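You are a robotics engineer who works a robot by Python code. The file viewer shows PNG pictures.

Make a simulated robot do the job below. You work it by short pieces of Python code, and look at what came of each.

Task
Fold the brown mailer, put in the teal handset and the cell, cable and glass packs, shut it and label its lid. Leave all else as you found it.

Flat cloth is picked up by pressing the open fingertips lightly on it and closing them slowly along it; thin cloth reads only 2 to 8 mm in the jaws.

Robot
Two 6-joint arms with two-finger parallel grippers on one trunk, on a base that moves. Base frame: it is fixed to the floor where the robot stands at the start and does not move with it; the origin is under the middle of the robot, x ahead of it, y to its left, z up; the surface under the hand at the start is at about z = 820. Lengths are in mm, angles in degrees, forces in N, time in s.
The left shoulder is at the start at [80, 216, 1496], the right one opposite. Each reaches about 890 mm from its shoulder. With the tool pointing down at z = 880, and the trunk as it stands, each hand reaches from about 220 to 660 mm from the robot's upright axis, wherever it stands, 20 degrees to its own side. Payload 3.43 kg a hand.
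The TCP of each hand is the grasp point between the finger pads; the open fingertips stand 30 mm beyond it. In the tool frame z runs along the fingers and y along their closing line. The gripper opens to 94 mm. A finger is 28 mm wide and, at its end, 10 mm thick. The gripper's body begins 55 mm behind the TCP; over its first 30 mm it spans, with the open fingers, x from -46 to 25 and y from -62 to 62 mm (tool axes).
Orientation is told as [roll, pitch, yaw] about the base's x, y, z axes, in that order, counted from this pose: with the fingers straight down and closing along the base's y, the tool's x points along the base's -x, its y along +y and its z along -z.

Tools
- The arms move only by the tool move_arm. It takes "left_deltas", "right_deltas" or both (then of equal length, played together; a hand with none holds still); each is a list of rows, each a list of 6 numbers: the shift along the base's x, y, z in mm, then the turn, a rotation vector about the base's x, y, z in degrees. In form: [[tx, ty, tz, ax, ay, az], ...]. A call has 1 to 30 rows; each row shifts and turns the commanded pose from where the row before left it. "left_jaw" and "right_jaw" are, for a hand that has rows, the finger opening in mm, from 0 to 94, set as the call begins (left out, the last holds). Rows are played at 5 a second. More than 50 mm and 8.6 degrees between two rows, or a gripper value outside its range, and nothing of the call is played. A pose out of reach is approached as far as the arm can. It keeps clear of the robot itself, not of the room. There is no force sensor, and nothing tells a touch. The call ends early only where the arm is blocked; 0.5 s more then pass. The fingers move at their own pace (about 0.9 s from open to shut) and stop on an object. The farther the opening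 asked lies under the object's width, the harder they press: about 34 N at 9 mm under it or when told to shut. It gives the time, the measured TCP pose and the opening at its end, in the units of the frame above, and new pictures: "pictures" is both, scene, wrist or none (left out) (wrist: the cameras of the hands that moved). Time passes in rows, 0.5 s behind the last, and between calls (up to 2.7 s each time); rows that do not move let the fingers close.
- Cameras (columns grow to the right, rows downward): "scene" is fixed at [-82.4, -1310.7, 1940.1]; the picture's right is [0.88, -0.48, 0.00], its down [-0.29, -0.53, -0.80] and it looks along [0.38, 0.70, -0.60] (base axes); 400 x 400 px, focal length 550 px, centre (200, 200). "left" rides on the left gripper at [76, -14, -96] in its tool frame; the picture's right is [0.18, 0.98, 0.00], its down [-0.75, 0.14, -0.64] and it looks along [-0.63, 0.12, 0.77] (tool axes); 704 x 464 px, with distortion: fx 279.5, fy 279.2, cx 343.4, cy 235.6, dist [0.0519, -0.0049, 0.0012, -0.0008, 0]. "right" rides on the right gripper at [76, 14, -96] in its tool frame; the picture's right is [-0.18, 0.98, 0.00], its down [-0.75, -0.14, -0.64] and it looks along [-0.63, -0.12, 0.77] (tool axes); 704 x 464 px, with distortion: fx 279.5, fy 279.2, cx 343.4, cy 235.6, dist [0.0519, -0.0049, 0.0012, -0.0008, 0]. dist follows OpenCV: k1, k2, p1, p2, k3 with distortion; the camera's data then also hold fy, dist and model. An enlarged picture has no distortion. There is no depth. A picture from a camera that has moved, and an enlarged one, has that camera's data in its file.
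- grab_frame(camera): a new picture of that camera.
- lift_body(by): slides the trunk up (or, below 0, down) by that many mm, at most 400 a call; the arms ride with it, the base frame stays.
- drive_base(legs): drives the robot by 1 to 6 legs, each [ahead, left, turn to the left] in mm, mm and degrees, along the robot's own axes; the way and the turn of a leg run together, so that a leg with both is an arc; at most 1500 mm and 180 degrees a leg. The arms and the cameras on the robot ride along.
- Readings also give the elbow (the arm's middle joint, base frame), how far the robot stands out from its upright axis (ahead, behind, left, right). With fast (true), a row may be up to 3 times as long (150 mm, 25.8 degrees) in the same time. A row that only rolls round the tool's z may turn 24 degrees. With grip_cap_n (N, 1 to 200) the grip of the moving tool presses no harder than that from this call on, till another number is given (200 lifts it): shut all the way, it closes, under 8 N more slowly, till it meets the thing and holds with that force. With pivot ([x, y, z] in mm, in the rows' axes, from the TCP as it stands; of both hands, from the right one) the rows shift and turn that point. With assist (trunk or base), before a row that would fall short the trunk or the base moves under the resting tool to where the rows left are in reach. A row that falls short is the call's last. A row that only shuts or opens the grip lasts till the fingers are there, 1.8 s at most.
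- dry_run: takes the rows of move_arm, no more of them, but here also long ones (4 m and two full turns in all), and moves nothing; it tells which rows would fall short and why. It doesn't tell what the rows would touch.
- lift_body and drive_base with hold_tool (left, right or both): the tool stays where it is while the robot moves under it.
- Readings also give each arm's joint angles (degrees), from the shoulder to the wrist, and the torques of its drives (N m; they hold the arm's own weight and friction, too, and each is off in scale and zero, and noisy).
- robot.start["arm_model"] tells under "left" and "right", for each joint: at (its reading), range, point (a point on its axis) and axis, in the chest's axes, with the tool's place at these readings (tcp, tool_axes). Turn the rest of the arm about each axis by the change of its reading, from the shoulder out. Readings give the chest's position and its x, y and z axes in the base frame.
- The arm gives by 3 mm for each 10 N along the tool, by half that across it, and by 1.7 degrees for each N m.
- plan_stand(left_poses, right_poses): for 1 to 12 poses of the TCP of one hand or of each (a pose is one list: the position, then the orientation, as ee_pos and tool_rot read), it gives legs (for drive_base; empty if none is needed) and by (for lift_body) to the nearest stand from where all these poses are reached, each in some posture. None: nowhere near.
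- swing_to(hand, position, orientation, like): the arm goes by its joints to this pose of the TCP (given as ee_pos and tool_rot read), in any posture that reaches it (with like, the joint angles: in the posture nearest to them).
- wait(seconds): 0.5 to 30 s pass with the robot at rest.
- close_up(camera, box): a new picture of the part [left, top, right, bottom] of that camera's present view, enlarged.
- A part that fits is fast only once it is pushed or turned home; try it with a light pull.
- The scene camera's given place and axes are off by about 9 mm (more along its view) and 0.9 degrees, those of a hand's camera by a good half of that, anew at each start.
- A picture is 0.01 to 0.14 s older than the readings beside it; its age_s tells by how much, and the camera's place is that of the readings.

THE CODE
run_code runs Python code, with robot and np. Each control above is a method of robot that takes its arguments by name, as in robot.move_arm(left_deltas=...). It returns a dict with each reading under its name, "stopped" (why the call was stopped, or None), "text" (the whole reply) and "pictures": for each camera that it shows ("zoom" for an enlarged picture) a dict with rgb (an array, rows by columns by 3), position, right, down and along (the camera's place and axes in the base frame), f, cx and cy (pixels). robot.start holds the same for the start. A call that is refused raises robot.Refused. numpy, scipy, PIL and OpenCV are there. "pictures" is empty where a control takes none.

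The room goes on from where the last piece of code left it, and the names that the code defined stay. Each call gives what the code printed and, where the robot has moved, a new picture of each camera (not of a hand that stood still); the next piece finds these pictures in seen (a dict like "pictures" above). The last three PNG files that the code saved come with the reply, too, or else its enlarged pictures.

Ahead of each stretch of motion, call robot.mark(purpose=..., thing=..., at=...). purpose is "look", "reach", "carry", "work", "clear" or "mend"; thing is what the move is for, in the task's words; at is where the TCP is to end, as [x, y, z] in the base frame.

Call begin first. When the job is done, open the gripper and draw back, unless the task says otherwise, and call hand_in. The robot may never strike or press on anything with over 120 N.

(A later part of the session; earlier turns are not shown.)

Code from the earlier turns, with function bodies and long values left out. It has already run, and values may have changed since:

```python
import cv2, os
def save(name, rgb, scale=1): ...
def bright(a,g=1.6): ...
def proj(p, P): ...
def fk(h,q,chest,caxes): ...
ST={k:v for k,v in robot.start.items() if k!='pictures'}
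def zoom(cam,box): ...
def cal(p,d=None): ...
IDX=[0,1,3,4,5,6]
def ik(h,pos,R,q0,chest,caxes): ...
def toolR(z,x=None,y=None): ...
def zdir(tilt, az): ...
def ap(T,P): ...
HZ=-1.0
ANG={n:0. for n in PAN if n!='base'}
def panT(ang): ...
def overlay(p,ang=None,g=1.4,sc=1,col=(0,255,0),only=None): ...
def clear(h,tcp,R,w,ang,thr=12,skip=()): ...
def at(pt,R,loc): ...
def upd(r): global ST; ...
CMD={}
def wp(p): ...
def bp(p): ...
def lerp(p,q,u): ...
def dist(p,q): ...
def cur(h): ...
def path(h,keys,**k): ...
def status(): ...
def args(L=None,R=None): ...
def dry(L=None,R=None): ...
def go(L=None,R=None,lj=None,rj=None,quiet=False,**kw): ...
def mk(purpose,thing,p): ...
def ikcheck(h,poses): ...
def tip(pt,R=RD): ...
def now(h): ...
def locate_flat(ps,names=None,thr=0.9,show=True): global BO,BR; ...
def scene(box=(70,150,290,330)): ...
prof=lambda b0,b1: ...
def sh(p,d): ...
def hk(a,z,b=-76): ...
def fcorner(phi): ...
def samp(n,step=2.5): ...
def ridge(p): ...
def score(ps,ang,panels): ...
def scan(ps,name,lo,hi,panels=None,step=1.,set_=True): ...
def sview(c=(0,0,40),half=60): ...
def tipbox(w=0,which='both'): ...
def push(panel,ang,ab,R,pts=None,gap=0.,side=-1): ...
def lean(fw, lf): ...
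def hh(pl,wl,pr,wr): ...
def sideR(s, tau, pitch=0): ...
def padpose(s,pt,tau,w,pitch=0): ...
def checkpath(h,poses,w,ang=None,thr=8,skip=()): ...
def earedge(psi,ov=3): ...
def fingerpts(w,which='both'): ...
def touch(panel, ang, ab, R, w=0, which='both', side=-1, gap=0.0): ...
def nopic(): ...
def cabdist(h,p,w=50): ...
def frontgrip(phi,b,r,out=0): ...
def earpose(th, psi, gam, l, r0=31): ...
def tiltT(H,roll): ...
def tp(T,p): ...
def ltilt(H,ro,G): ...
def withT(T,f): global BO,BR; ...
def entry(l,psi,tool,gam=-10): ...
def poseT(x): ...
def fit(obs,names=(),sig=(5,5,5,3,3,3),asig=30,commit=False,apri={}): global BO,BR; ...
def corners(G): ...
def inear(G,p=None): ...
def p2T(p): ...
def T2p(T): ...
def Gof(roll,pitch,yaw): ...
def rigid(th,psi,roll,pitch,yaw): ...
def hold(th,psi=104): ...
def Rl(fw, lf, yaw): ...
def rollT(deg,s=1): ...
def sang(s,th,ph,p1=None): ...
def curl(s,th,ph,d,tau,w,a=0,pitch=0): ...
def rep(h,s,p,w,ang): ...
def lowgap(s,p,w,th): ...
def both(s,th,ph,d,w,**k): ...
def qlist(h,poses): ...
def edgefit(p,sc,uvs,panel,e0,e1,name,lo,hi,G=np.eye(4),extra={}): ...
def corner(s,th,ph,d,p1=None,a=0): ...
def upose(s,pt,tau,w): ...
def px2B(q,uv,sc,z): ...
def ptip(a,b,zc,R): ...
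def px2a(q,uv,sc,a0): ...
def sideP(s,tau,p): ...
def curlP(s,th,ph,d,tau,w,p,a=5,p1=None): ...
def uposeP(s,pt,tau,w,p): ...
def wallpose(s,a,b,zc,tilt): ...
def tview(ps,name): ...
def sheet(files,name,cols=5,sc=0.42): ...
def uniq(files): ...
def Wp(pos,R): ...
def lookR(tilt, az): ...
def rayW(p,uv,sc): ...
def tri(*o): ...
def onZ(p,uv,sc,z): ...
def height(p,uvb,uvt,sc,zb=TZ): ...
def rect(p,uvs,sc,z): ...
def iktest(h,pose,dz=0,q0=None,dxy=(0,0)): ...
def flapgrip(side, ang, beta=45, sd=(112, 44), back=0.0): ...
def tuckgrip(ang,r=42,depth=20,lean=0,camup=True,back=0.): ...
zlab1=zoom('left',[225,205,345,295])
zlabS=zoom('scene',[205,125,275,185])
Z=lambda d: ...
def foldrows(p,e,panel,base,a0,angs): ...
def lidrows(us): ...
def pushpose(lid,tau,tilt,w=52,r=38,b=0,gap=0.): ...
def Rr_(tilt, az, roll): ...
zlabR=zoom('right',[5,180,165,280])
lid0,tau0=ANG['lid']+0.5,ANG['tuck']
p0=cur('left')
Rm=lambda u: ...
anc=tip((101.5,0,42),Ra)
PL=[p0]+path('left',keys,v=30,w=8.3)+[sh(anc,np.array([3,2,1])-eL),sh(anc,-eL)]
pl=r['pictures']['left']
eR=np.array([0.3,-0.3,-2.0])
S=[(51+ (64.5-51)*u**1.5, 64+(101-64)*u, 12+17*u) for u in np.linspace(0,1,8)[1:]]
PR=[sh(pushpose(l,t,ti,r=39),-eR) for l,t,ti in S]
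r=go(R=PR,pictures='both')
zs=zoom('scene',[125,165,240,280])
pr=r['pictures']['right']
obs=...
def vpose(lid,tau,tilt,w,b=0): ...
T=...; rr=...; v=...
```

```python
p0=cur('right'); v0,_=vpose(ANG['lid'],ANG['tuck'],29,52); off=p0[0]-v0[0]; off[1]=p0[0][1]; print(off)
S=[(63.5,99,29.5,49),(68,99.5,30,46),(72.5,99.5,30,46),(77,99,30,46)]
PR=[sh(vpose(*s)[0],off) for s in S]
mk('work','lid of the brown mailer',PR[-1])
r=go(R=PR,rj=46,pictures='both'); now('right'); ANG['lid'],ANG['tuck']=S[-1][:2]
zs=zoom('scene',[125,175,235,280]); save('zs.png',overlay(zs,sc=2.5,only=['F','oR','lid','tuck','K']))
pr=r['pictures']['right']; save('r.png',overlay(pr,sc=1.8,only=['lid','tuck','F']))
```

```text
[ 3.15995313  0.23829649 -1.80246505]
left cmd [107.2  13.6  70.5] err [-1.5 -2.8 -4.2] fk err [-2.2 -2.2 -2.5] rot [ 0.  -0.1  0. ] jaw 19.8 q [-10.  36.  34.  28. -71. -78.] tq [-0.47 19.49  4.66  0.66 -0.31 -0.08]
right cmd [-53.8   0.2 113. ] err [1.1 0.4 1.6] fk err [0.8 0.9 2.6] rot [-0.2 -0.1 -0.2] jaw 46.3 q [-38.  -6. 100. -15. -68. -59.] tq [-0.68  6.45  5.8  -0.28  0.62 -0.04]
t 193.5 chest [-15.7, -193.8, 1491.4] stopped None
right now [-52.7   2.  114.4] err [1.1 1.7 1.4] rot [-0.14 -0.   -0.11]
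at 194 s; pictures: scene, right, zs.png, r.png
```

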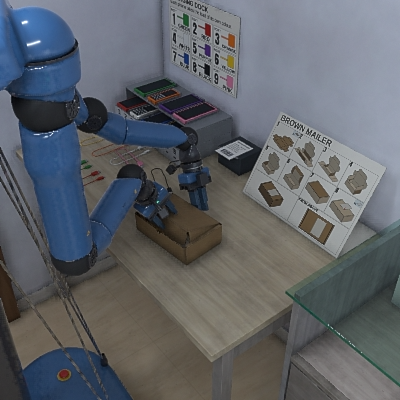

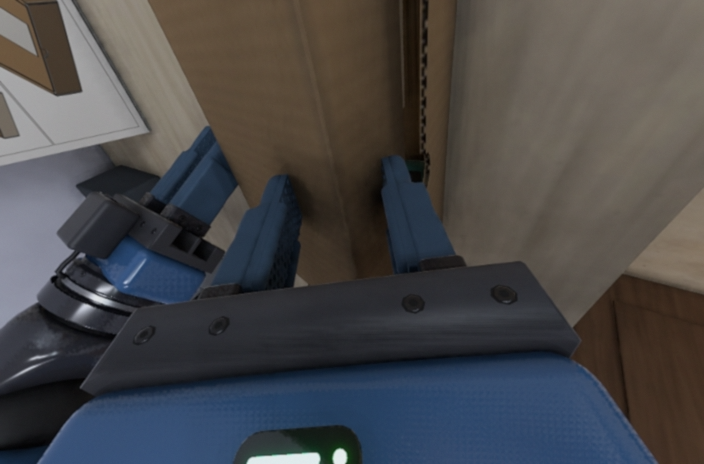

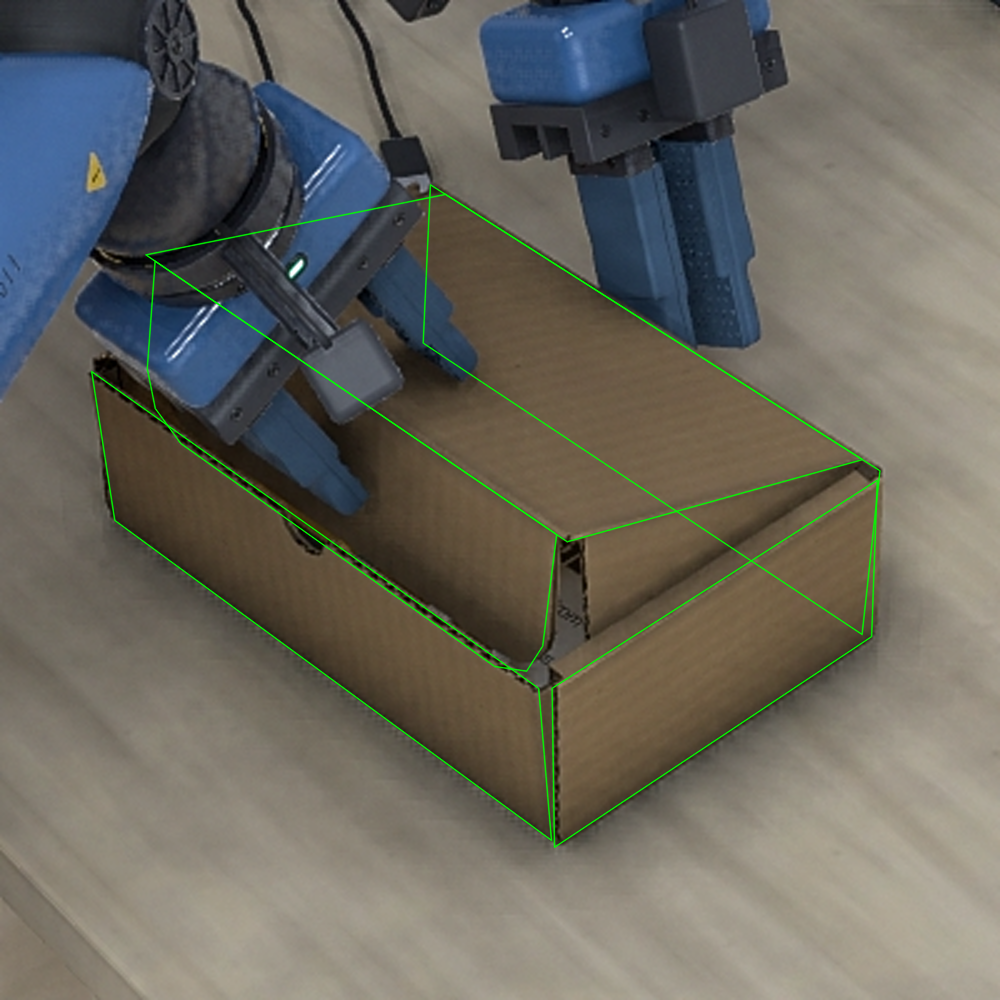

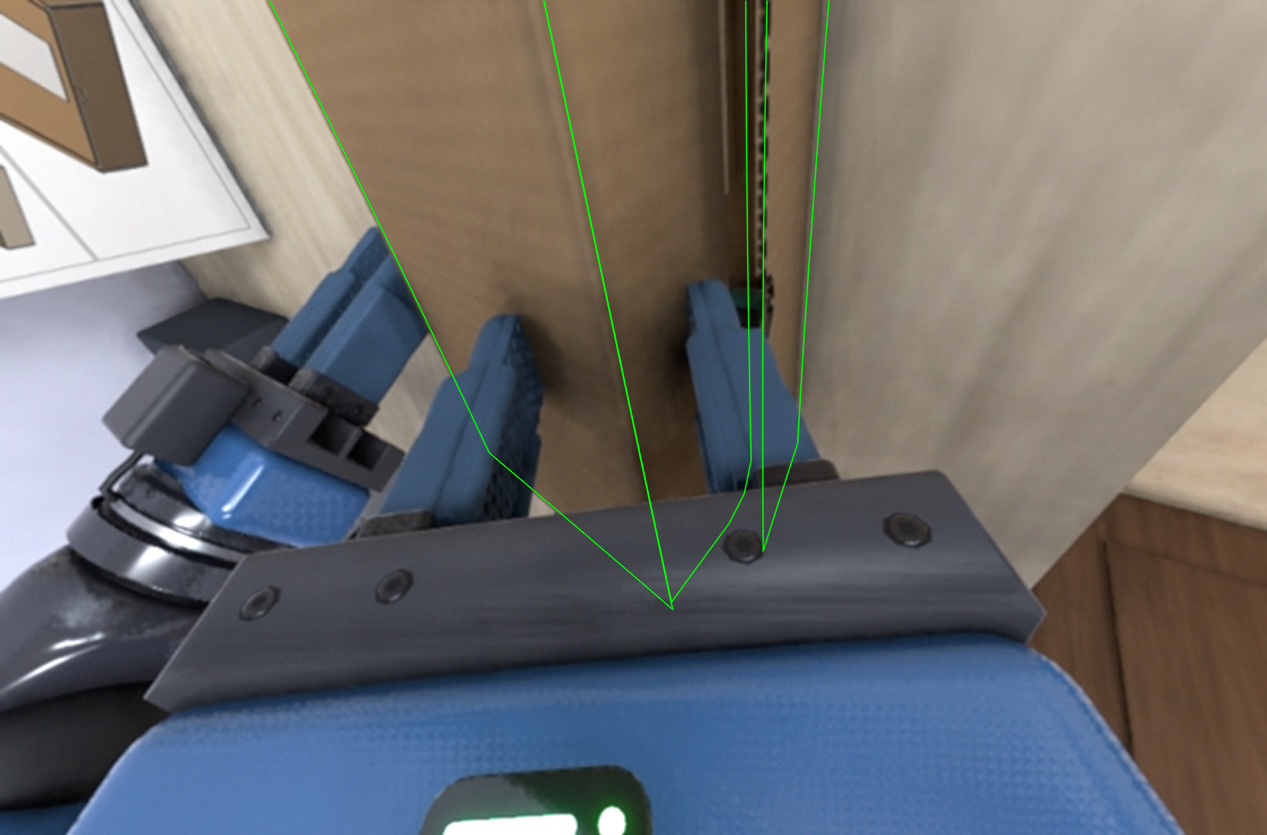

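```python
eR=np.array([0.8,1.0,1.5])
def toppose(lid,tilt,x1=100.6,w=46,b=0):
    T=panT({**ANG,'lid':lid})['lid']; R=toolR(zdir(tilt,0),x=(0,-1,0))
    return at(ap(T,(139.7+x1,b,HZ-1.1)),R,(0,-w/2,30)),R
lidC=180-ANG['K']; print(lidC)
S=[(78,22.5),(79.5,15),(82,7.5),(86,0),(90.5,-5),(94,-8),(lidC+1.2,-8)]
PR=[sh(toppose(*s,b=1.2),-eR) for s in S]
print([p[0].round(1).tolist() for p in PR]); ikcheck('right',PR)
for s,p in zip(S,PR): print(s,clear('right',*sh(p,eR),46,{**ANG,'lid':s[0],'tuck':86},thr=12),hh(cur('left'),20,p,46))
mk('work','lid of the brown mailer',PR[-1])
r=go(R=PR,pictures='both'); now('right'); ANG['lid'],ANG['tuck']=lidC,84
zs=zoom('scene',[125,175,235,280]); save('zs.png',overlay(zs,sc=2.5,only=['F','oR','lid','K'])); save('zs2.png',bright(zs['rgb'],1.4),2.5)
```

```text
94.94022759768806
[[-52.1, 0.2, 114.7], [-50.1, 0.2, 116.3], [-47.9, 0.2, 115.8], [-45.6, 0.2, 112.2], [-43.9, 0.2, 106.2], [-42.6, 0.2, 101.1], [-42.6, 0.2, 97.3]]
right 7 rows; least margin (np.float64(15.3), 5, array([ -29.,   15.,   77.,    3., -100.,  -70.])) max joint step 8.0 end [-29.  15.  76.   3. -99. -70.]
(78, 22.5) {'f-/lid': 0.1, 'f+/F': 9.5, 'f+/tuck': -0.2} 79.8
(79.5, 15) {'f-/lid': 0.1, 'f+/lid': 10.7, 'f+/tuck': -0.3} 77.1
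(82, 7.5) {'f-/lid': 0.1, 'f+/lid': 7.9, 'f+/tuck': 1.9} 72.6
(86, 0) {'f-/lid': 0.1, 'f+/lid': 6.3, 'f+/tuck': 4.8} 61.4
(90.5, -5) {'f-/lid': 0.0, 'f+/lid': 6.0, 'f+/tuck': 6.0} 53.6
(94, -8) {'f-/lid': -0.9, 'f+/F': 9.0, 'f+/lid': 8.3, 'f+/tuck': 8.3} 48.6
(96.14022759768807, -8) {'f-/lid': -1.0, 'f+/F': 5.2, 'f+/lid': 9.5, 'f+/tuck': 9.5} 48.1
left cmd [107.2  13.6  70.5] err [-1.6 -3.  -4.7] fk err [-3.  -1.9 -3.6] rot [-0.1 -0.  -0. ] jaw 19.8 q [-10.  36.  34.  28. -71. -78.] tq [-0.04 20.95  5.04  0.58  0.02 -0.09]
right cmd [-42.6   0.2  97.3] err [1.9 0.9 2. ] fk err [1.6 1.1 2.5] rot [ 0.2 -0.2  0. ] jaw 45.1 q [-29.  15.  76.   3. -99. -70.] tq [-0.53 11.96  5.11  0.05  0.   -0.07]
t 195.2 chest [-15.3, -193.6, 1491.4] stopped None
right now [-40.2   0.9  99.9] err [2.5 0.7 2.6] rot [ 0.1  -0.23  0.04]
at 195 s; pictures: scene, right, zs.png, zs2.png
```

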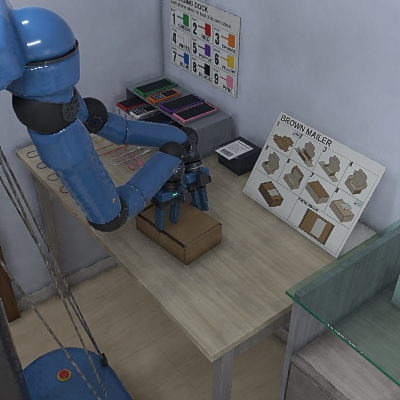

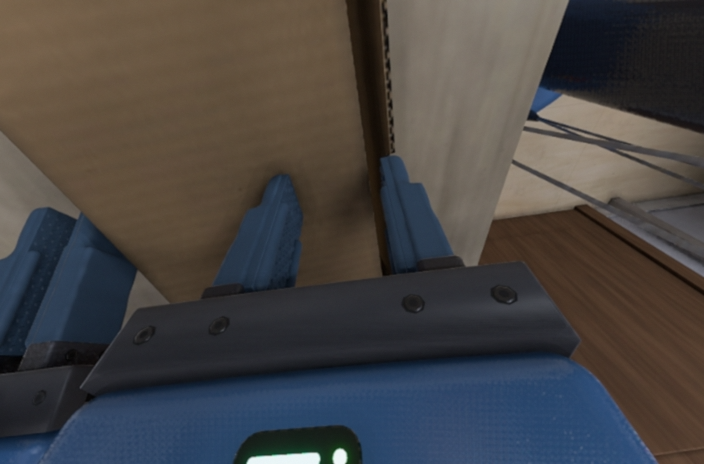

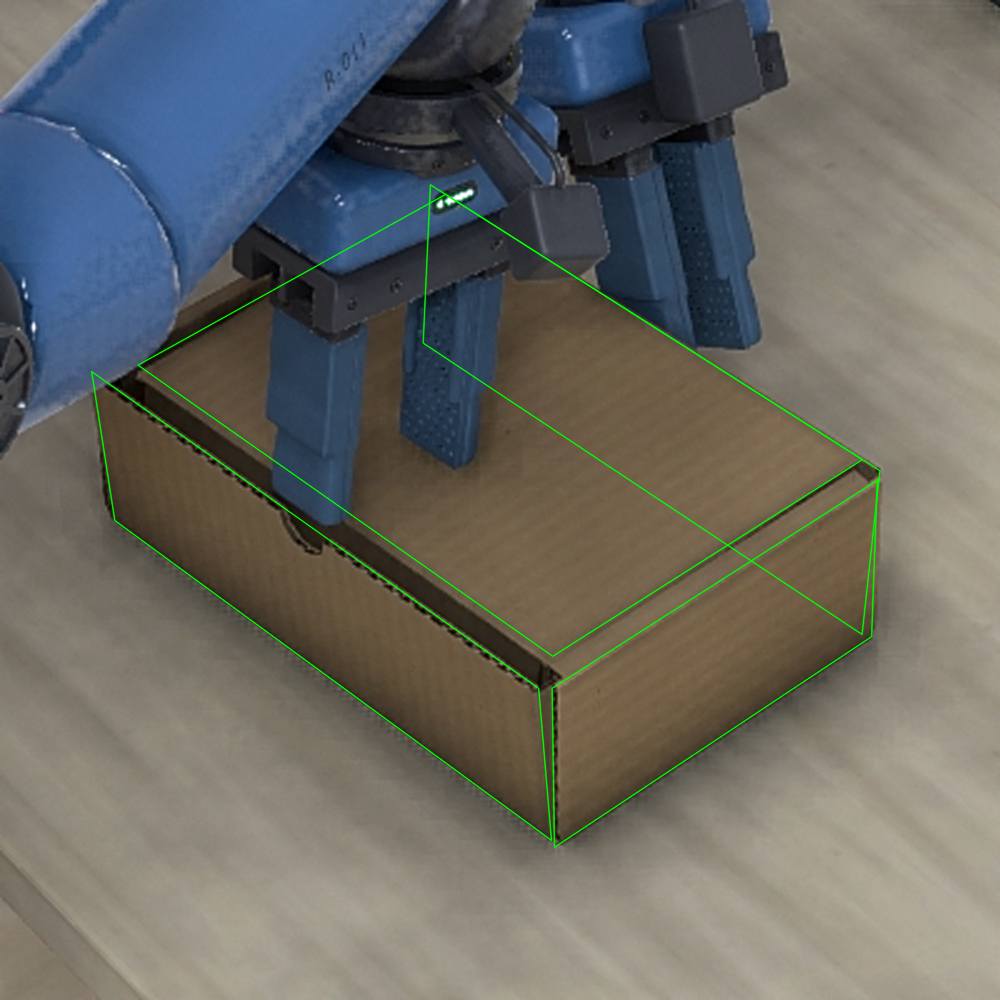

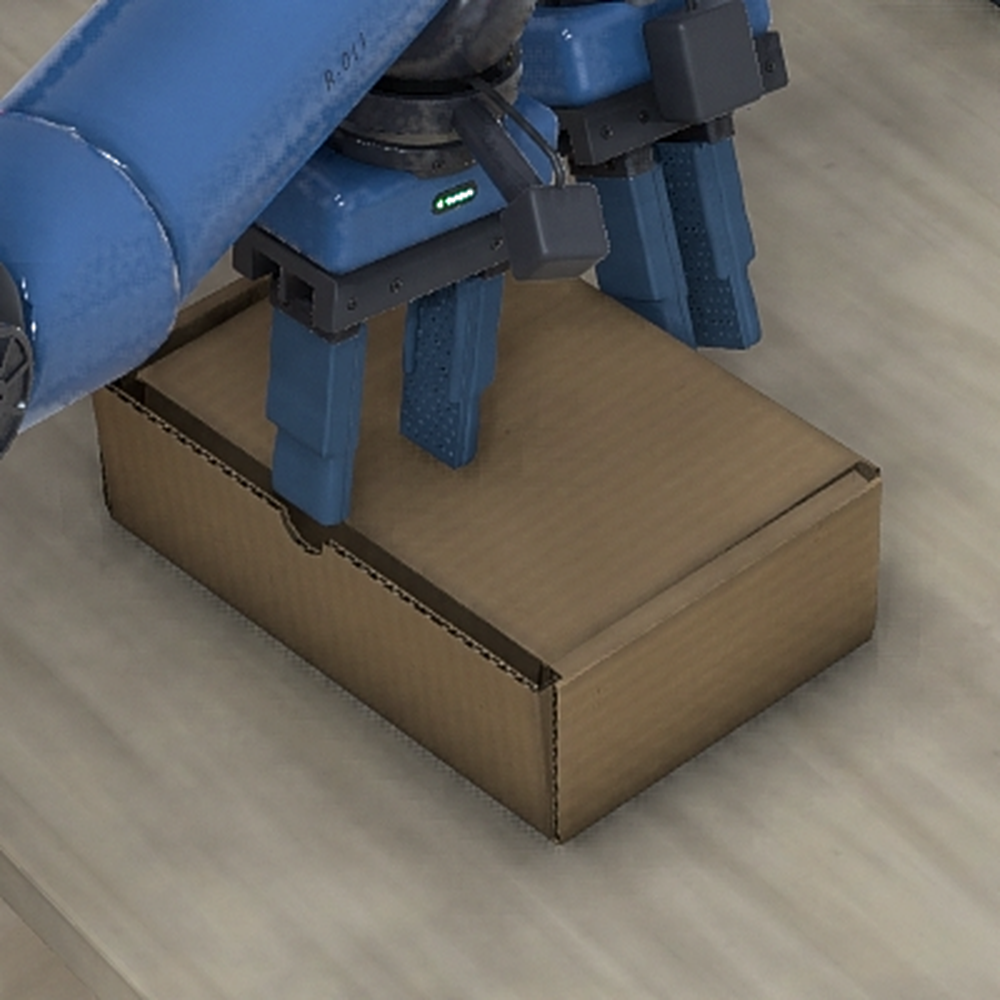

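```python
uS=[(117,350),(278,454),(550,326),(387,229)]; uR=[(1130,818),(853,476),(283,438),(608,765)]
LAB=[]
for a_,b_ in zip(uS,uR):
    X,e=tri((zlabS,a_,2),(zlabR,b_,2)); LAB.append(X); print(X.round(1),round(e,1))
print('3 views',tri((zlabS,uS[0],2),(zlabR,uR[0],2),(zlab1,(784,611),2)))
print('bar right end',tri((zlabS,(383,436),2),(zlabR,(680,403),2)), 'bar left', tri((zlabS,(152,310),2),(zlab1,(830,788),2)))
zd=zoom('scene',[150,95,260,185]); save('zd.png',bright(zd['rgb'],1.3),2.5)
# board: homography from lid outline in FROM ABOVE
src=np.float32([(241,190),(629,446),(474,730),(96,466)]); dst=np.float32([(72.6,114.4),(72.6,-114.4),(-72.6,-114.4),(-72.6,114.4)])
H=cv2.getPerspectiveTransform(src,dst); q=cv2.perspectiveTransform(np.float32([[(384,325),(514,411),(396,635),(268,544)]]),H)[0]; print(q.round(1),q.mean(0))
```

```text
[752.3 146.8 896.6] 1.1
[768.2  74.1 894.9] 1.0
[880.1  96.1 896.4] 0.8
[864.9 170.  896.8] 1.0
3 views (array([751.91160589, 146.55236772, 896.60493249]), np.float64(1.2652436493164743))
bar right end (array([809.15597823,  78.78019128, 885.79102521]), np.float64(0.33721503476507614)) bar left (array([775.0992974 , 163.7201678 , 894.33361531]), np.float64(0.022658476263789258))
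[[ 57.1  18.5]
 [ 57.2 -57.9]
 [-57.3 -59.2]
 [-56.5  18.1]] [  0.14088726 -20.135557  ]
at 195 s; pictures: zd.png
```

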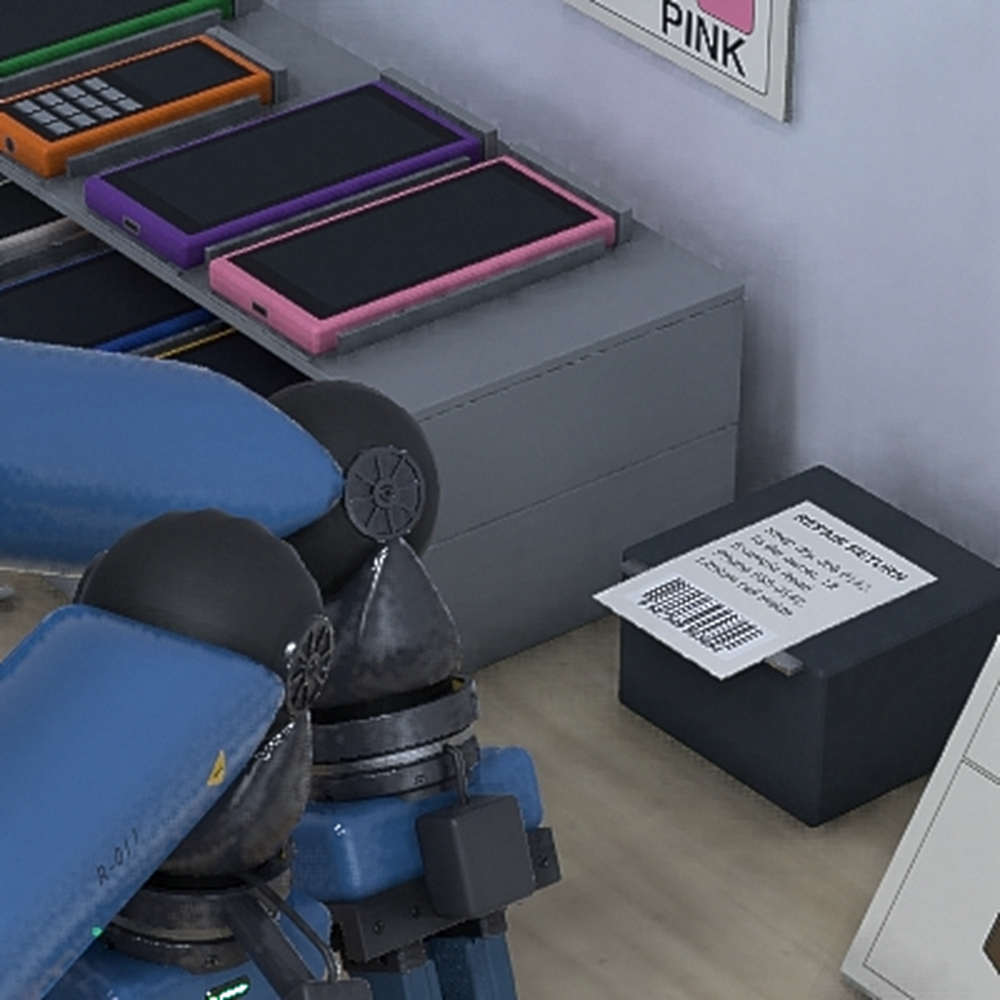

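```python
azL=11.6; uL=np.array([np.cos(np.radians(azL)),np.sin(np.radians(azL)),0]); vL=np.array([-uL[1],uL[0],0])
LF=np.array([760.2,110.4,895.8])
def labpose(depth=17,lat=-6,pitch=5,dz=0,az=azL):
    R=toolR(zdir(90-pitch,az),x=(-np.sin(np.radians(az)),np.cos(np.radians(az)),0))
    return bp((at(LF+depth*uL+lat*vL+(0,0,dz),R,(0,0,30)),R))
gLab=labpose(); print(gLab[0])
for dz in (-130,-170,-210,-250):
    q0=np.zeros(7); q0[IDX]=[0,20,60,0,20,-90]
    print(dz,iktest('left',gLab,dz,q0),iktest('left',labpose(depth=-30),dz,q0))
def placepose(h=12.5,pitch=8,lat=-6,depth=17,c=(5.9,-20)):
    R=toolR(zdir(90-pitch,0),x=(0,1,0)); return tip((c[0]-57.7+depth,c[1]+lat,68+h),R)
for dz in (0,-90,-170):
    q0=np.zeros(7); q0[IDX]=[-50,0,80,80,60,-150]
    print('place',dz,iktest('left',placepose(),dz,q0))
print(ST['left_elbow'] if 'left_elbow' in ST else [k for k in ST])
```

```text
[336.20988799 144.92157218  75.77144772]
-130 (array([  -3.,   36.,   28.,   22.,   23., -109.]), np.float64(0.0), np.float64(26.1)) (array([  -4.,   22.,   52.,   40.,   14., -128.]), np.float64(0.0), np.float64(43.9))
-170 (array([  -3.,   29.,   48.,   46.,   11., -135.]), np.float64(0.0), np.float64(37.5)) (array([  -4.,   19.,   64.,   78.,    9., -167.]), np.float64(0.0), np.float64(4.6))
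-210 (array([ -3.,  27.,  59., -82.,  -8.,  -7.]), np.float64(0.0), np.float64(57.3)) (array([ -4.,  18.,  73., -56., -11., -34.]), np.float64(0.0), np.float64(71.1))
-250 (array([ -3.,  26.,  68., -42., -12., -47.]), np.float64(0.0), np.float64(66.0)) (array([ -4.,  18.,  81., -34., -16., -56.]), np.float64(0.0), np.float64(66.3))
place 0 (array([ -62.,    4.,   54.,   88.,   71., -149.]), np.float64(0.0), np.float64(22.6))
place -90 (array([ -62.,   -4.,   82.,   94.,   71., -170.]), np.float64(0.0), np.float64(1.9))
place -170 (array([ -62.,   -6.,   99.,   99.,   73., -185.]), np.float64(0.0), np.float64(-13.5))
[279.0, 15.3, 1219.1]
at 195 s; pictures: none, as the robot has not moved
```

```python
def jpath(h,q0,q1,n):
    out=[]
    for u in np.linspace(0,1,n+1)[1:]:
        q=np.array(q0)*(1-u)+np.array(q1)*u; p,R,_=fk(h,q,np.array(ST['chest position']),ST['chest axes']); out.append(bp((p,R)))
    return out
def ikq(h,pose,q0,dz=0):
    t,R=wp(pose); return ik(h,t,R,q0,np.array(ST['chest position'])+(0,0,dz),ST['chest axes'])[0]
p0=cur('left'); hi=sh(labpose(depth=-28),(0,0,130))
k1=sh(p0,(14,14,32)); k2=(np.array([150,85,160.]),lerp(p0,hi,.22)[1])
qa=ikq('left',k2,ST['left_joint angles']); q0=np.zeros(7); q0[IDX]=[-4,22,52,40,14,-128]; qb=ikq('left',hi,q0); print(qa[IDX].round(),qb[IDX].round())
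PL=path('left',[k1,k2],v=30,w=8.3)+jpath('left',qa,qb,10); PL[-1]=hi
print([tuple(np.round(dist(a_,b_),1)) for a_,b_ in zip(PL[:-1],PL[1:])])
pr0=cur('right'); wait=(np.array([0,-170,245.]),toolR(zdir(20,5),x=(0,-1,0)))
PR=path('right',[sh(pr0,(0,-2,25)),(np.array([-35,-70,180.]),lerp(pr0,wait,.55)[1]),wait],n=10); PR+= [PR[-1]]*(len(PL)-len(PR))
ikcheck('right',PR); qlist('left',PL); checkpath('left',PL[1:],20,thr=15); print(min(hh(a_,20,b_,46) for a_,b_ in zip(PL,PR)))
dry(PL,PR)
qt=qb.copy(); qt[IDX]=[-4,22,52,3,35,-92]
dry(PL+jpath('left',qb,qt,4))
```

```text
[ -4.  21.  76.  17. -79. -76.] [  -4.   22.   52.   39.   14. -127.]
[(np.float64(24.4), np.float64(2.9)), (np.float64(24.7), np.float64(5.8)), (np.float64(24.8), np.float64(6.0)), (np.float64(24.8), np.float64(6.0)), (np.float64(24.6), np.float64(8.3)), (np.float64(22.6), np.float64(8.1)), (np.float64(20.8), np.float64(8.0)), (np.float64(19.4), np.float64(7.9)), (np.float64(18.4), np.float64(7.8)), (np.float64(18.1), np.float64(7.8)), (np.float64(18.5), np.float64(7.9)), (np.float64(19.5), np.float64(8.0)), (np.float64(21.1), np.float64(8.2)), (np.float64(22.9), np.float64(8.4))]
right 15 rows; least margin (np.float64(11.1), 1, array([ -27.,   12.,   88.,    2., -104.,  -72.])) max joint step 6.4 end [  -6.    6.  114.    3. -100.  -93.]
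[116.  23.  91.] [ -8.  34.  41.  27. -76. -77.] 38.7 0.0
[125.  36. 110.] [ -7.  31.  50.  25. -80. -76.] 35.2 0.0
[133.  52. 127.] [ -6.  27.  61.  22. -81. -75.] 34.2 0.0
[142.  69. 143.] [ -5.  24.  69.  20. -81. -75.] 34.4 0.0
[150.  85. 160.] [ -4.  21.  76.  17. -79. -76.] 35.5 0.0
[173.  75. 158.] [ -4.  21.  73.  19. -70. -81.] 44.9 0.0
[194.  69. 159.] [ -4.  21.  71.  22. -61. -86.] 54.2 0.0
[214.  65. 162.] [ -4.  22.  69.  24. -51. -91.] 63.6 0.0
[233.  66. 167.] [ -4.  22.  66.  26. -42. -97.] 64.1 0.0
[250.  70. 173.] [  -4.   22.   64.   28.  -33. -102.] 61.7 0.0
[265.  79. 179.] [  -4.   22.   61.   30.  -23. -107.] 59.2 0.0
[276.  91. 186.] [  -4.   22.   59.   32.  -14. -112.] 56.8 0.0
[285. 107. 193.] [  -4.   22.   56.   35.   -5. -117.] 54.4 0.0
[290. 127. 200.] [  -4.   22.   54.   37.    5. -122.] 49.8 0.0
[291. 149. 206.] [  -4.   22.   52.   39.   14. -127.] 44.7 0.0
left near: {}
57.7
every row is in reach
every row is in reach
at 195 s; pictures: scene
```

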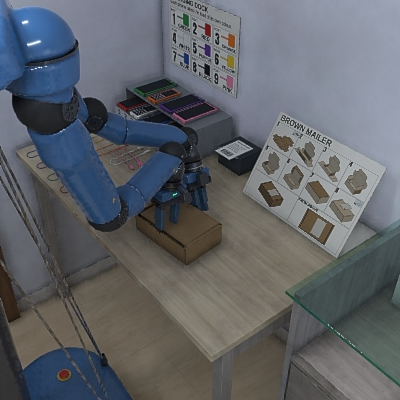

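```python
mk('reach','label',gLab)
r=go(L=PL,R=PR,pictures='both'); now('left'); now('right')
zs=zoom('scene',[125,180,235,280]); save('zs.png',overlay(zs,sc=2.5,only=['F','oR','lid','K'])); save('zs2.png',bright(zs['rgb'],1.4),2.5)
```

```text
left cmd [291.4 148.6 205.8] err [-1.5 -1.3 -1.2] fk err [-1.6 -0.3 -1.8] rot [-0.2 -0.1 -0.1] jaw 19.8 q [  -4.   22.   52.   39.   14. -127.] tq [-0.68 18.61  6.62 -0.17  1.16 -0.08]
right cmd [   0. -170.  245.] err [-0.2  0.1  2.4] fk err [1.3 0.5 2. ] rot [-0.  -0.2  0.1] jaw 45.0 q [  -6.    6.  114.    3. -100.  -93.] tq [ 0.08 10.1   6.15 -0.04  0.44 -0.02]
t 198.7 chest [-14.6, -193.2, 1490.0] stopped None
left now [288.9 148.  203.4] err [-2.5 -0.6 -2.3] rot [-0.18  0.1  -0.17]
right now [   0.1 -167.8  246.9] err [0.1 2.2 1.9] rot [-0.1   0.06  0.19]
at 199 s; pictures: scene, right, left, zs.png, zs2.png
```

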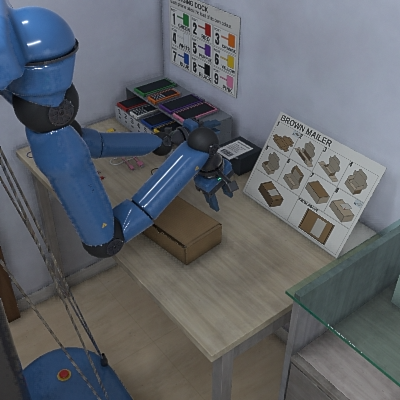

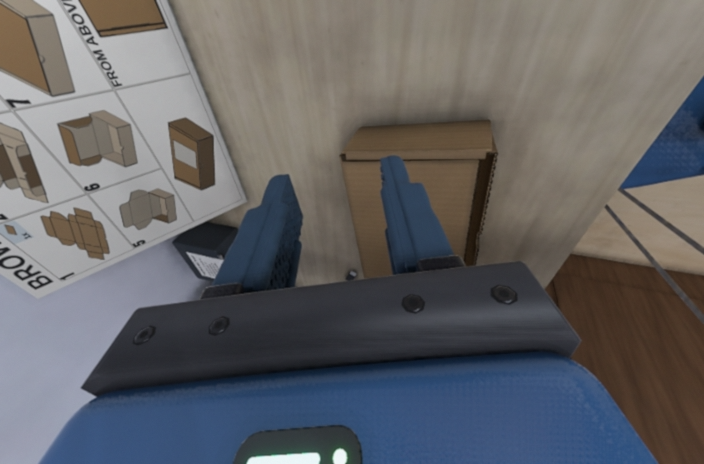

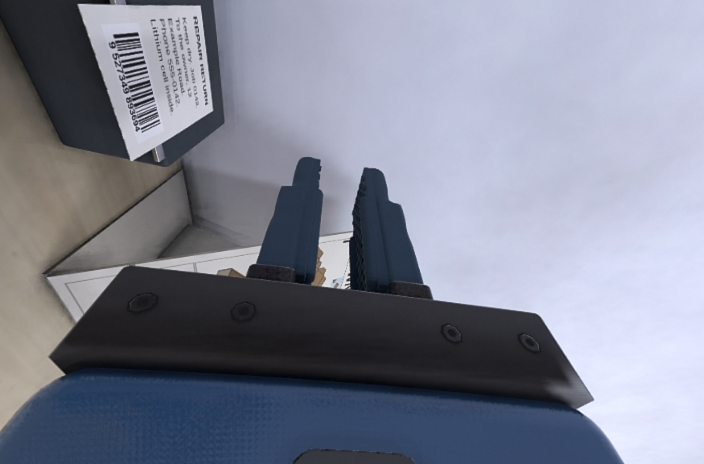

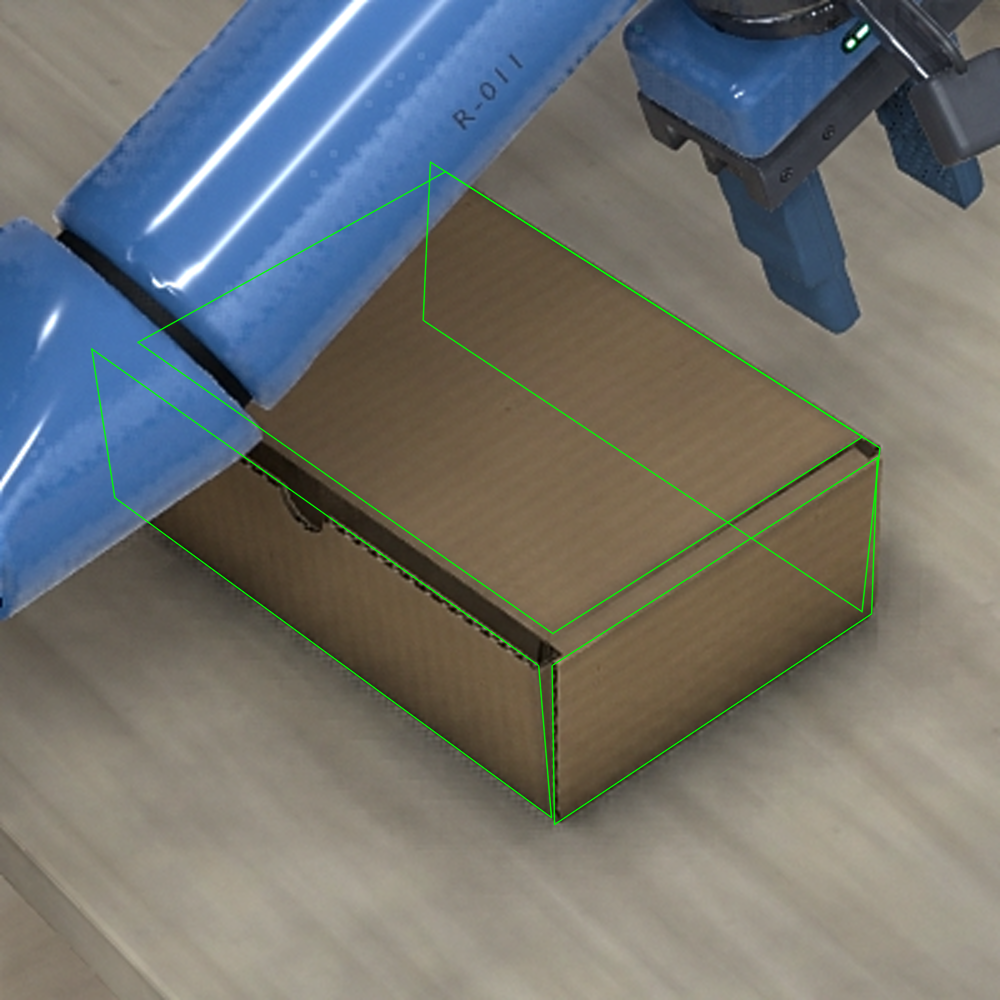

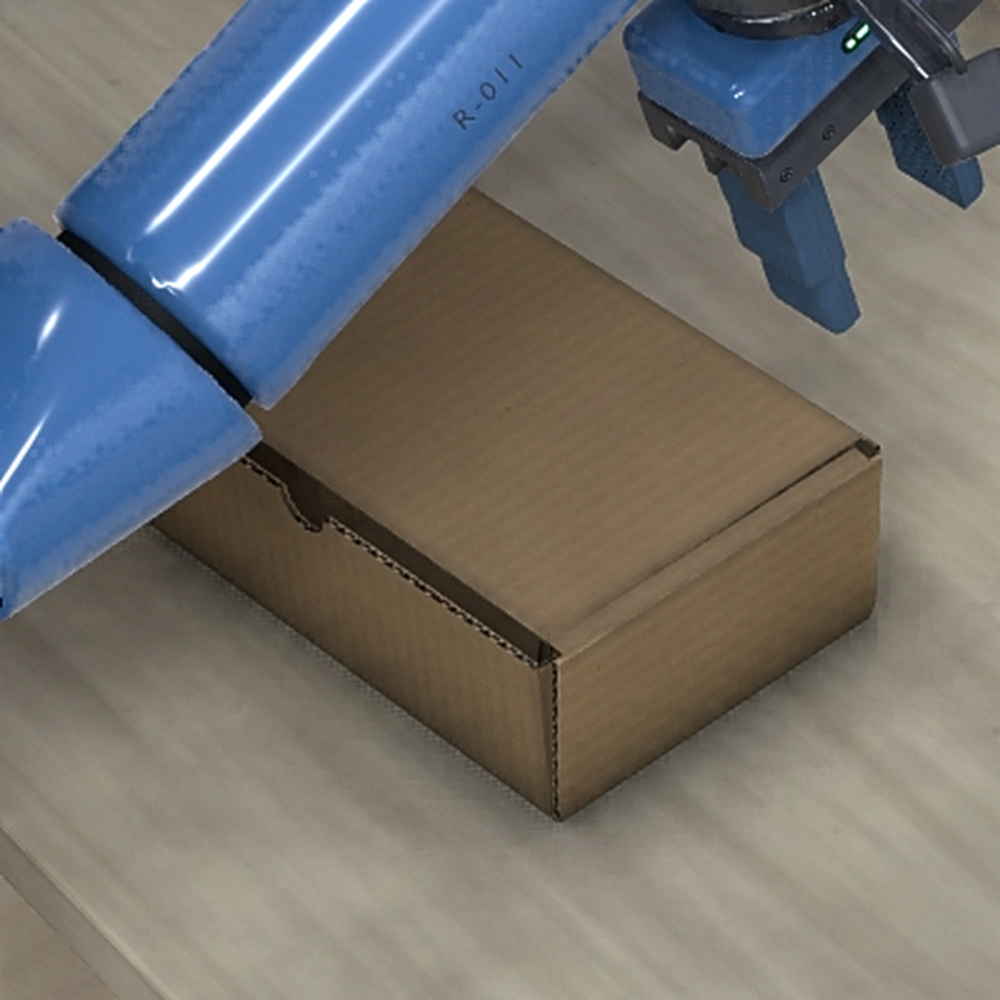

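```python
zlabL=zoom('left',[50,0,250,175]); save('zlabL.png',zlabL['rgb'],2)
print(clear('left',*sh(cur('left'),(0,0,-132)),20,ANG,thr=30), clear('right',*sh(cur('right'),(0,0,-130)),46,ANG,thr=40))
c0=np.array(ST['chest position']); r=upd(robot.lift_body(by=-128)); print(r['stopped'],np.array(ST['chest position'])-c0)
for h in('left','right'): CMD[h]=(CMD[h][0]+np.array([0,0,-128.]),CMD[h][1])
status(); now('left'); now('right')
zlabL2=zoom('left',[255,0,425,215]); save('zlabL2.png',zlabL2['rgb'],2)
```

```text
{'body/table': 28.8, 'wrist/K': 12.9, 'wrist/lid': 19.8, 'wrist/eKL': 13.9, 'wrist/oL': 10.5, 'wrist/sL': 11.8, 'wrist/iL': 17.3, 'wrist/fL': 20.7} {}
None [  -0.7    0.2 -126.9]
left cmd [291.4 148.6  77.8] err [-0.9  0.1 -1. ] fk err [-1.9  0.  -0. ] rot [-0.2 -0.1 -0.1] jaw 19.8 q [  -4.   22.   52.   39.   14. -127.] tq [-0.39 18.36  6.53 -0.22  1.19 -0.06]
right cmd [   0. -170.  117.] err [-0.4  0.2  2.6] fk err [1.  0.9 2.7] rot [-0.  -0.2  0.1] jaw 45.0 q [  -6.    6.  114.    3. -100.  -93.] tq [-0.12  9.98  6.06 -0.02  0.51 -0.09]
t 200.8 chest [-15.3, -193.0, 1363.1] stopped None
left now [289.7 149.1  76.3] err [-1.7  0.5 -1.4] rot [-0.27  0.06 -0.11]
right now [   1. -168.  120.] err [1. 2. 3.] rot [-0.09 -0.04  0.2 ]
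at 201 s; pictures: scene, right, left, zlabL.png, zlabL2.png
```

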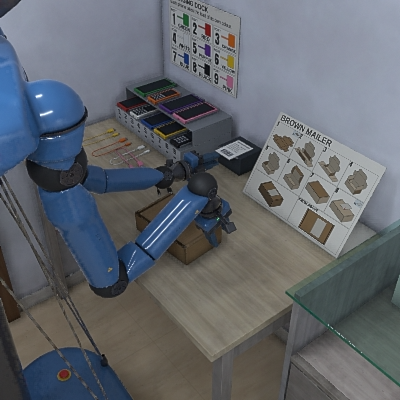

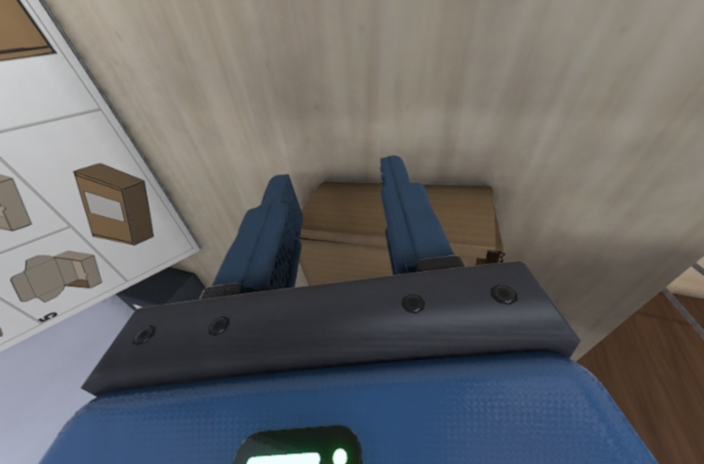

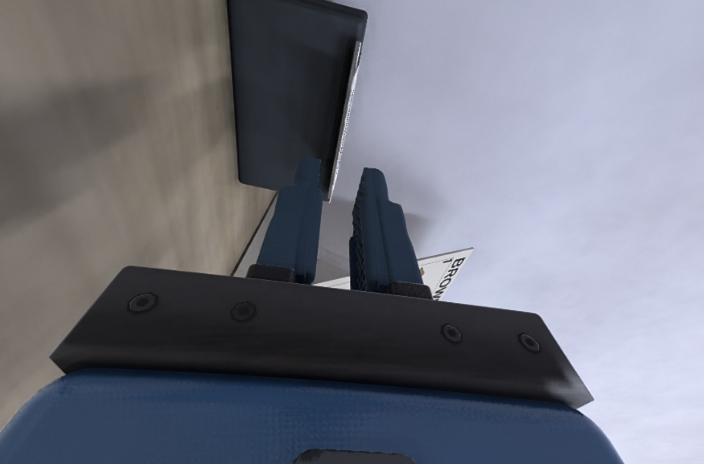

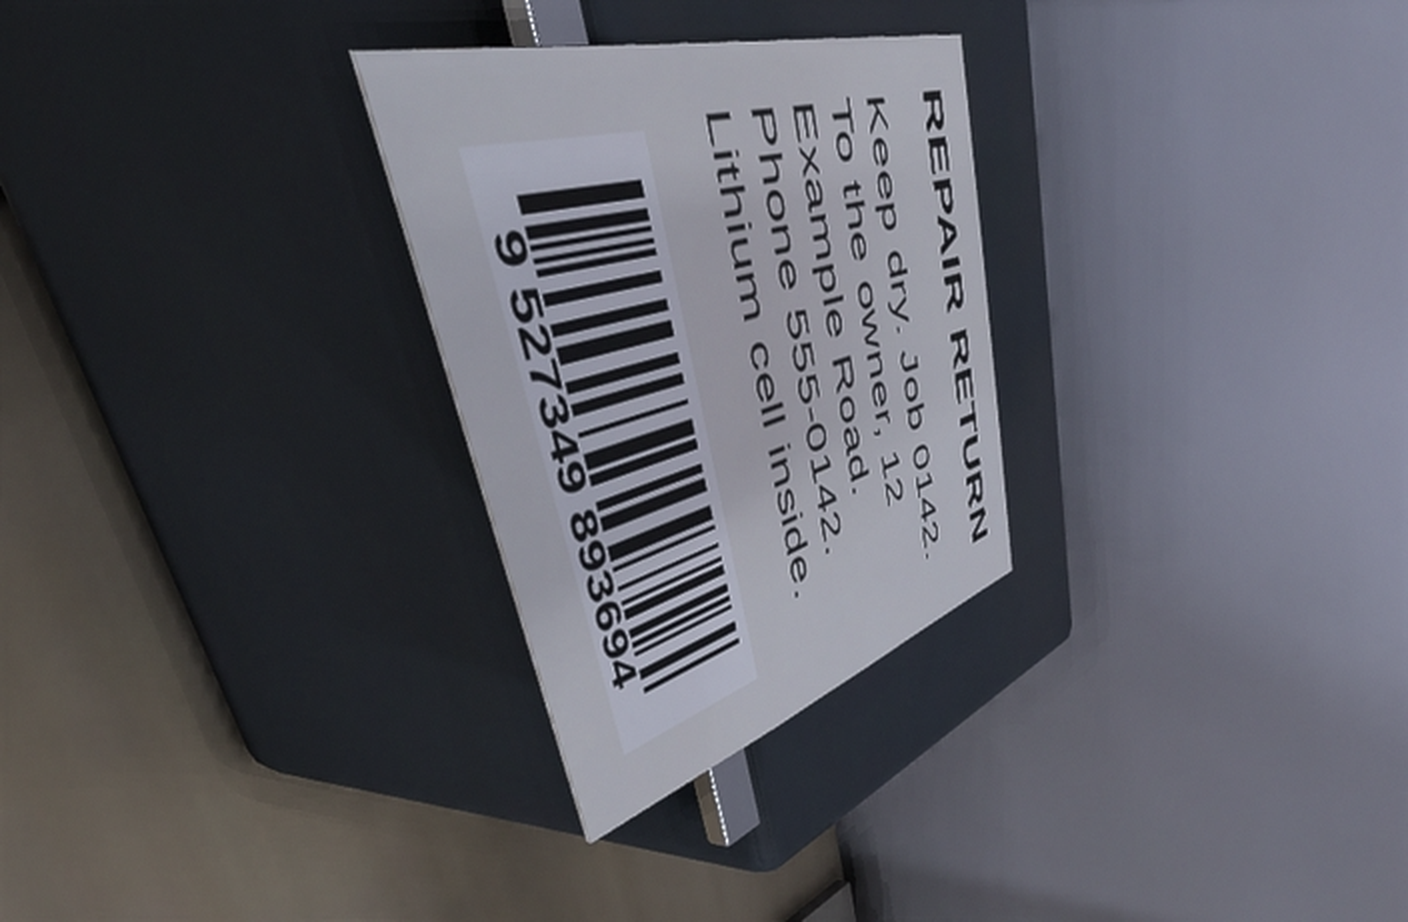

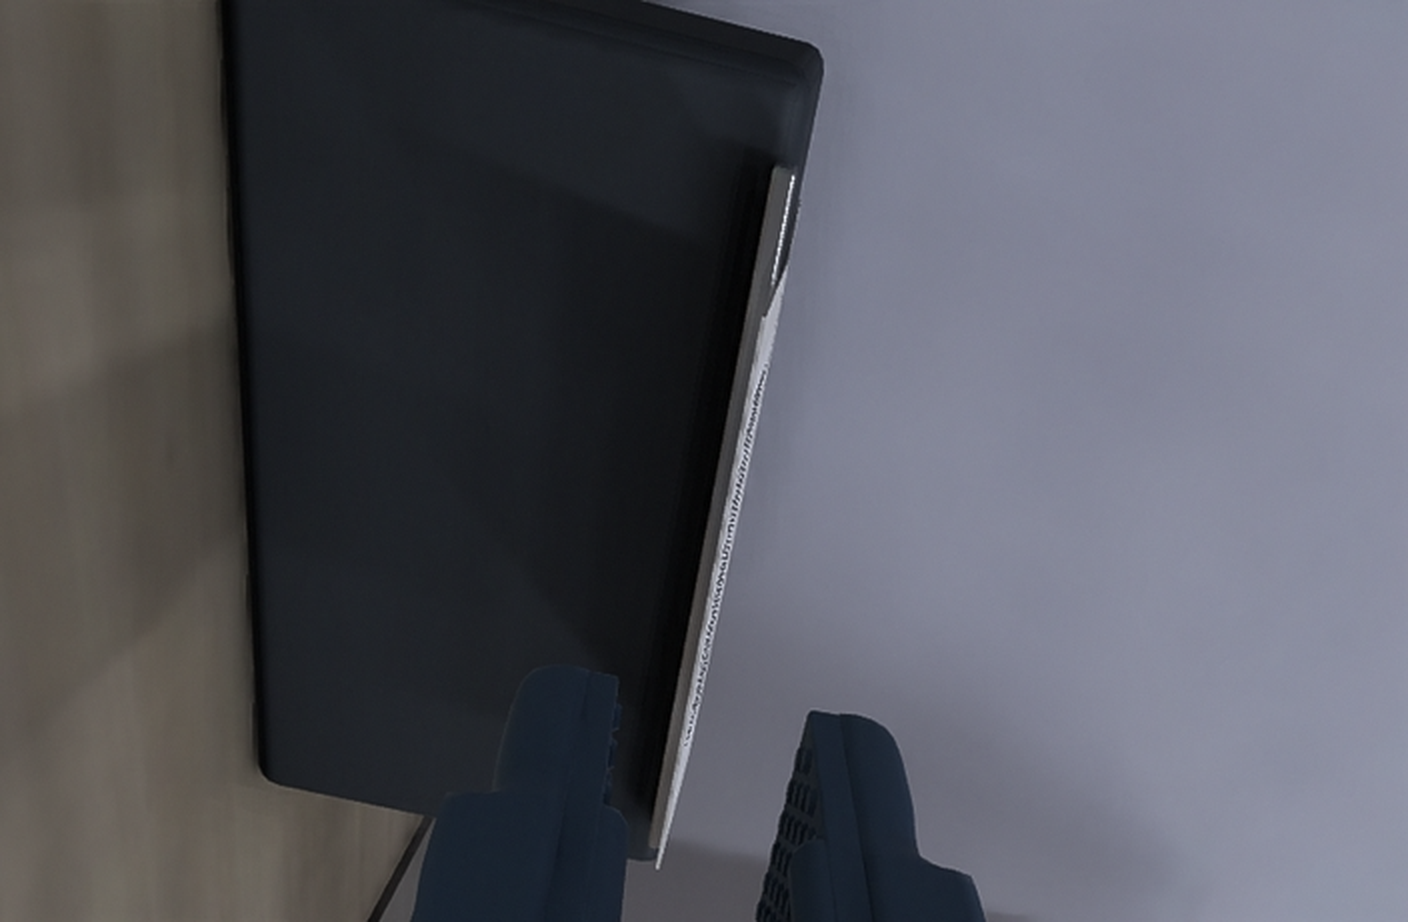

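```python
FL,e1=tri((zlabL,(349,50),2),(zlabL2,(762,318),2)); FR,e2=tri((zlabL,(588,843),2),(zlabL2,(657,869),2)); print(FL.round(1),e1,FR.round(1),e2)
zt=(FL[2]+FR[2])/2
for nm,u in dict(BL=(962,34),BR=(1013,572),barR=(727,843),barL=(535,45),faceR=(760,822)).items():
    X=onZ(zlabL,u,2,zt+0.5); print(nm,X.round(1),round((X-(FL+FR)/2)@uL,1))
print(np.degrees(np.arctan2(*(FL-FR)[[1,0]]))-90, np.linalg.norm(FL-FR))
t_,R_=now('left'); print('tip',(t_+30*R_[:,2]).round(1))
```

```text
[754.  147.9 892.7] 0.765958317186708 [769.2  73.5 893.1] 0.9743117801169496
BL [866.  169.6 893.4] 114.2
BR [881.2  94.5 893.4] 113.9
barR [794.2  66.4 893.4] 23.1
barL [776.5 151.8 893.4] 22.9
faceR [801.9  67.6 893.4] 30.8
11.495219594463137 76.00847718656138
left now [289.7 149.1  76.3] err [-1.7  0.5 -1.4] rot [-0.27  0.06 -0.11]
tip [732.2  98.8 896.3]
at 201 s; pictures: none, as the robot has not moved
```

```python
q=cal(zlabL2)
for y in (-9.9,9.9): print((proj(q,t_+R_@np.array([14,y,30.]))[0]+.5)*2-.5)
LF=np.array([761.6,110.7,893.3]); gLab=labpose(depth=17); eL=np.array([-2,0.0,-1.3])
p0=cur('left'); g=sh(gLab,-eL)
PL=[(lerp(p0,g,.4)[0]*np.array([1,1,0])+np.array([0,0,g[0][2]+1]),g[1]),lerp(p0,g,.75),lerp(p0,g,.94),g]
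ikcheck('left',PL); t=robot.dry_run(**args(PL,None))['text']; print(t)
if 'fall short' not in t:
    r=go(L=PL,pictures='wrist'); t_,R_=now('left'); print('tip',(t_+30*R_[:,2]).round(1),'depth',(t_+30*R_[:,2]-LF)@uL,'lat',(t_+30*R_[:,2]-LF)@vL)
    z3=zoom('left',[270,70,410,250]); save('z3.png',bright(z3['rgb'],1.4),2)
```

```text
[626.87860003 673.73058476]
[804.49883767 705.52539111]
left 4 rows; least margin (np.float64(19.0), 3, array([  -3.,   39.,   21.,   19.,   26., -106.])) max joint step 9.5 end [  -3.   39.   21.   19.   26. -106.]
every row is in reach
left cmd [339.6 144.8  74.6] err [-2.8 -0.7 -1.4] fk err [-1.8  0.4  0.2] rot [-0.2 -0.2 -0.1] jaw 19.8 q [  -3.   38.   24.   19.   25. -106.] tq [ 0.01 21.31  6.   -0.04  1.2  -0.12]
right cmd [   0. -170.  117.] err [-0.6  0.2  2.2] fk err [0.2 0.9 2.2] rot [-0.  -0.2  0.1] jaw 45.0 q [  -6.    6.  114.    3. -100.  -93.] tq [-0.31 10.02  6.36 -0.06  0.4  -0.1 ]
t 202.0 chest [-15.0, -193.0, 1363.0] stopped None
left now [336.4 143.9  73. ] err [-3.3 -1.  -1.6] rot [-0.23 -0.01 -0.21]
tip [778.5 106.8 893. ] depth 15.81382854936687 lat -7.176444119145635
at 202 s; pictures: scene, left, z3.png
```

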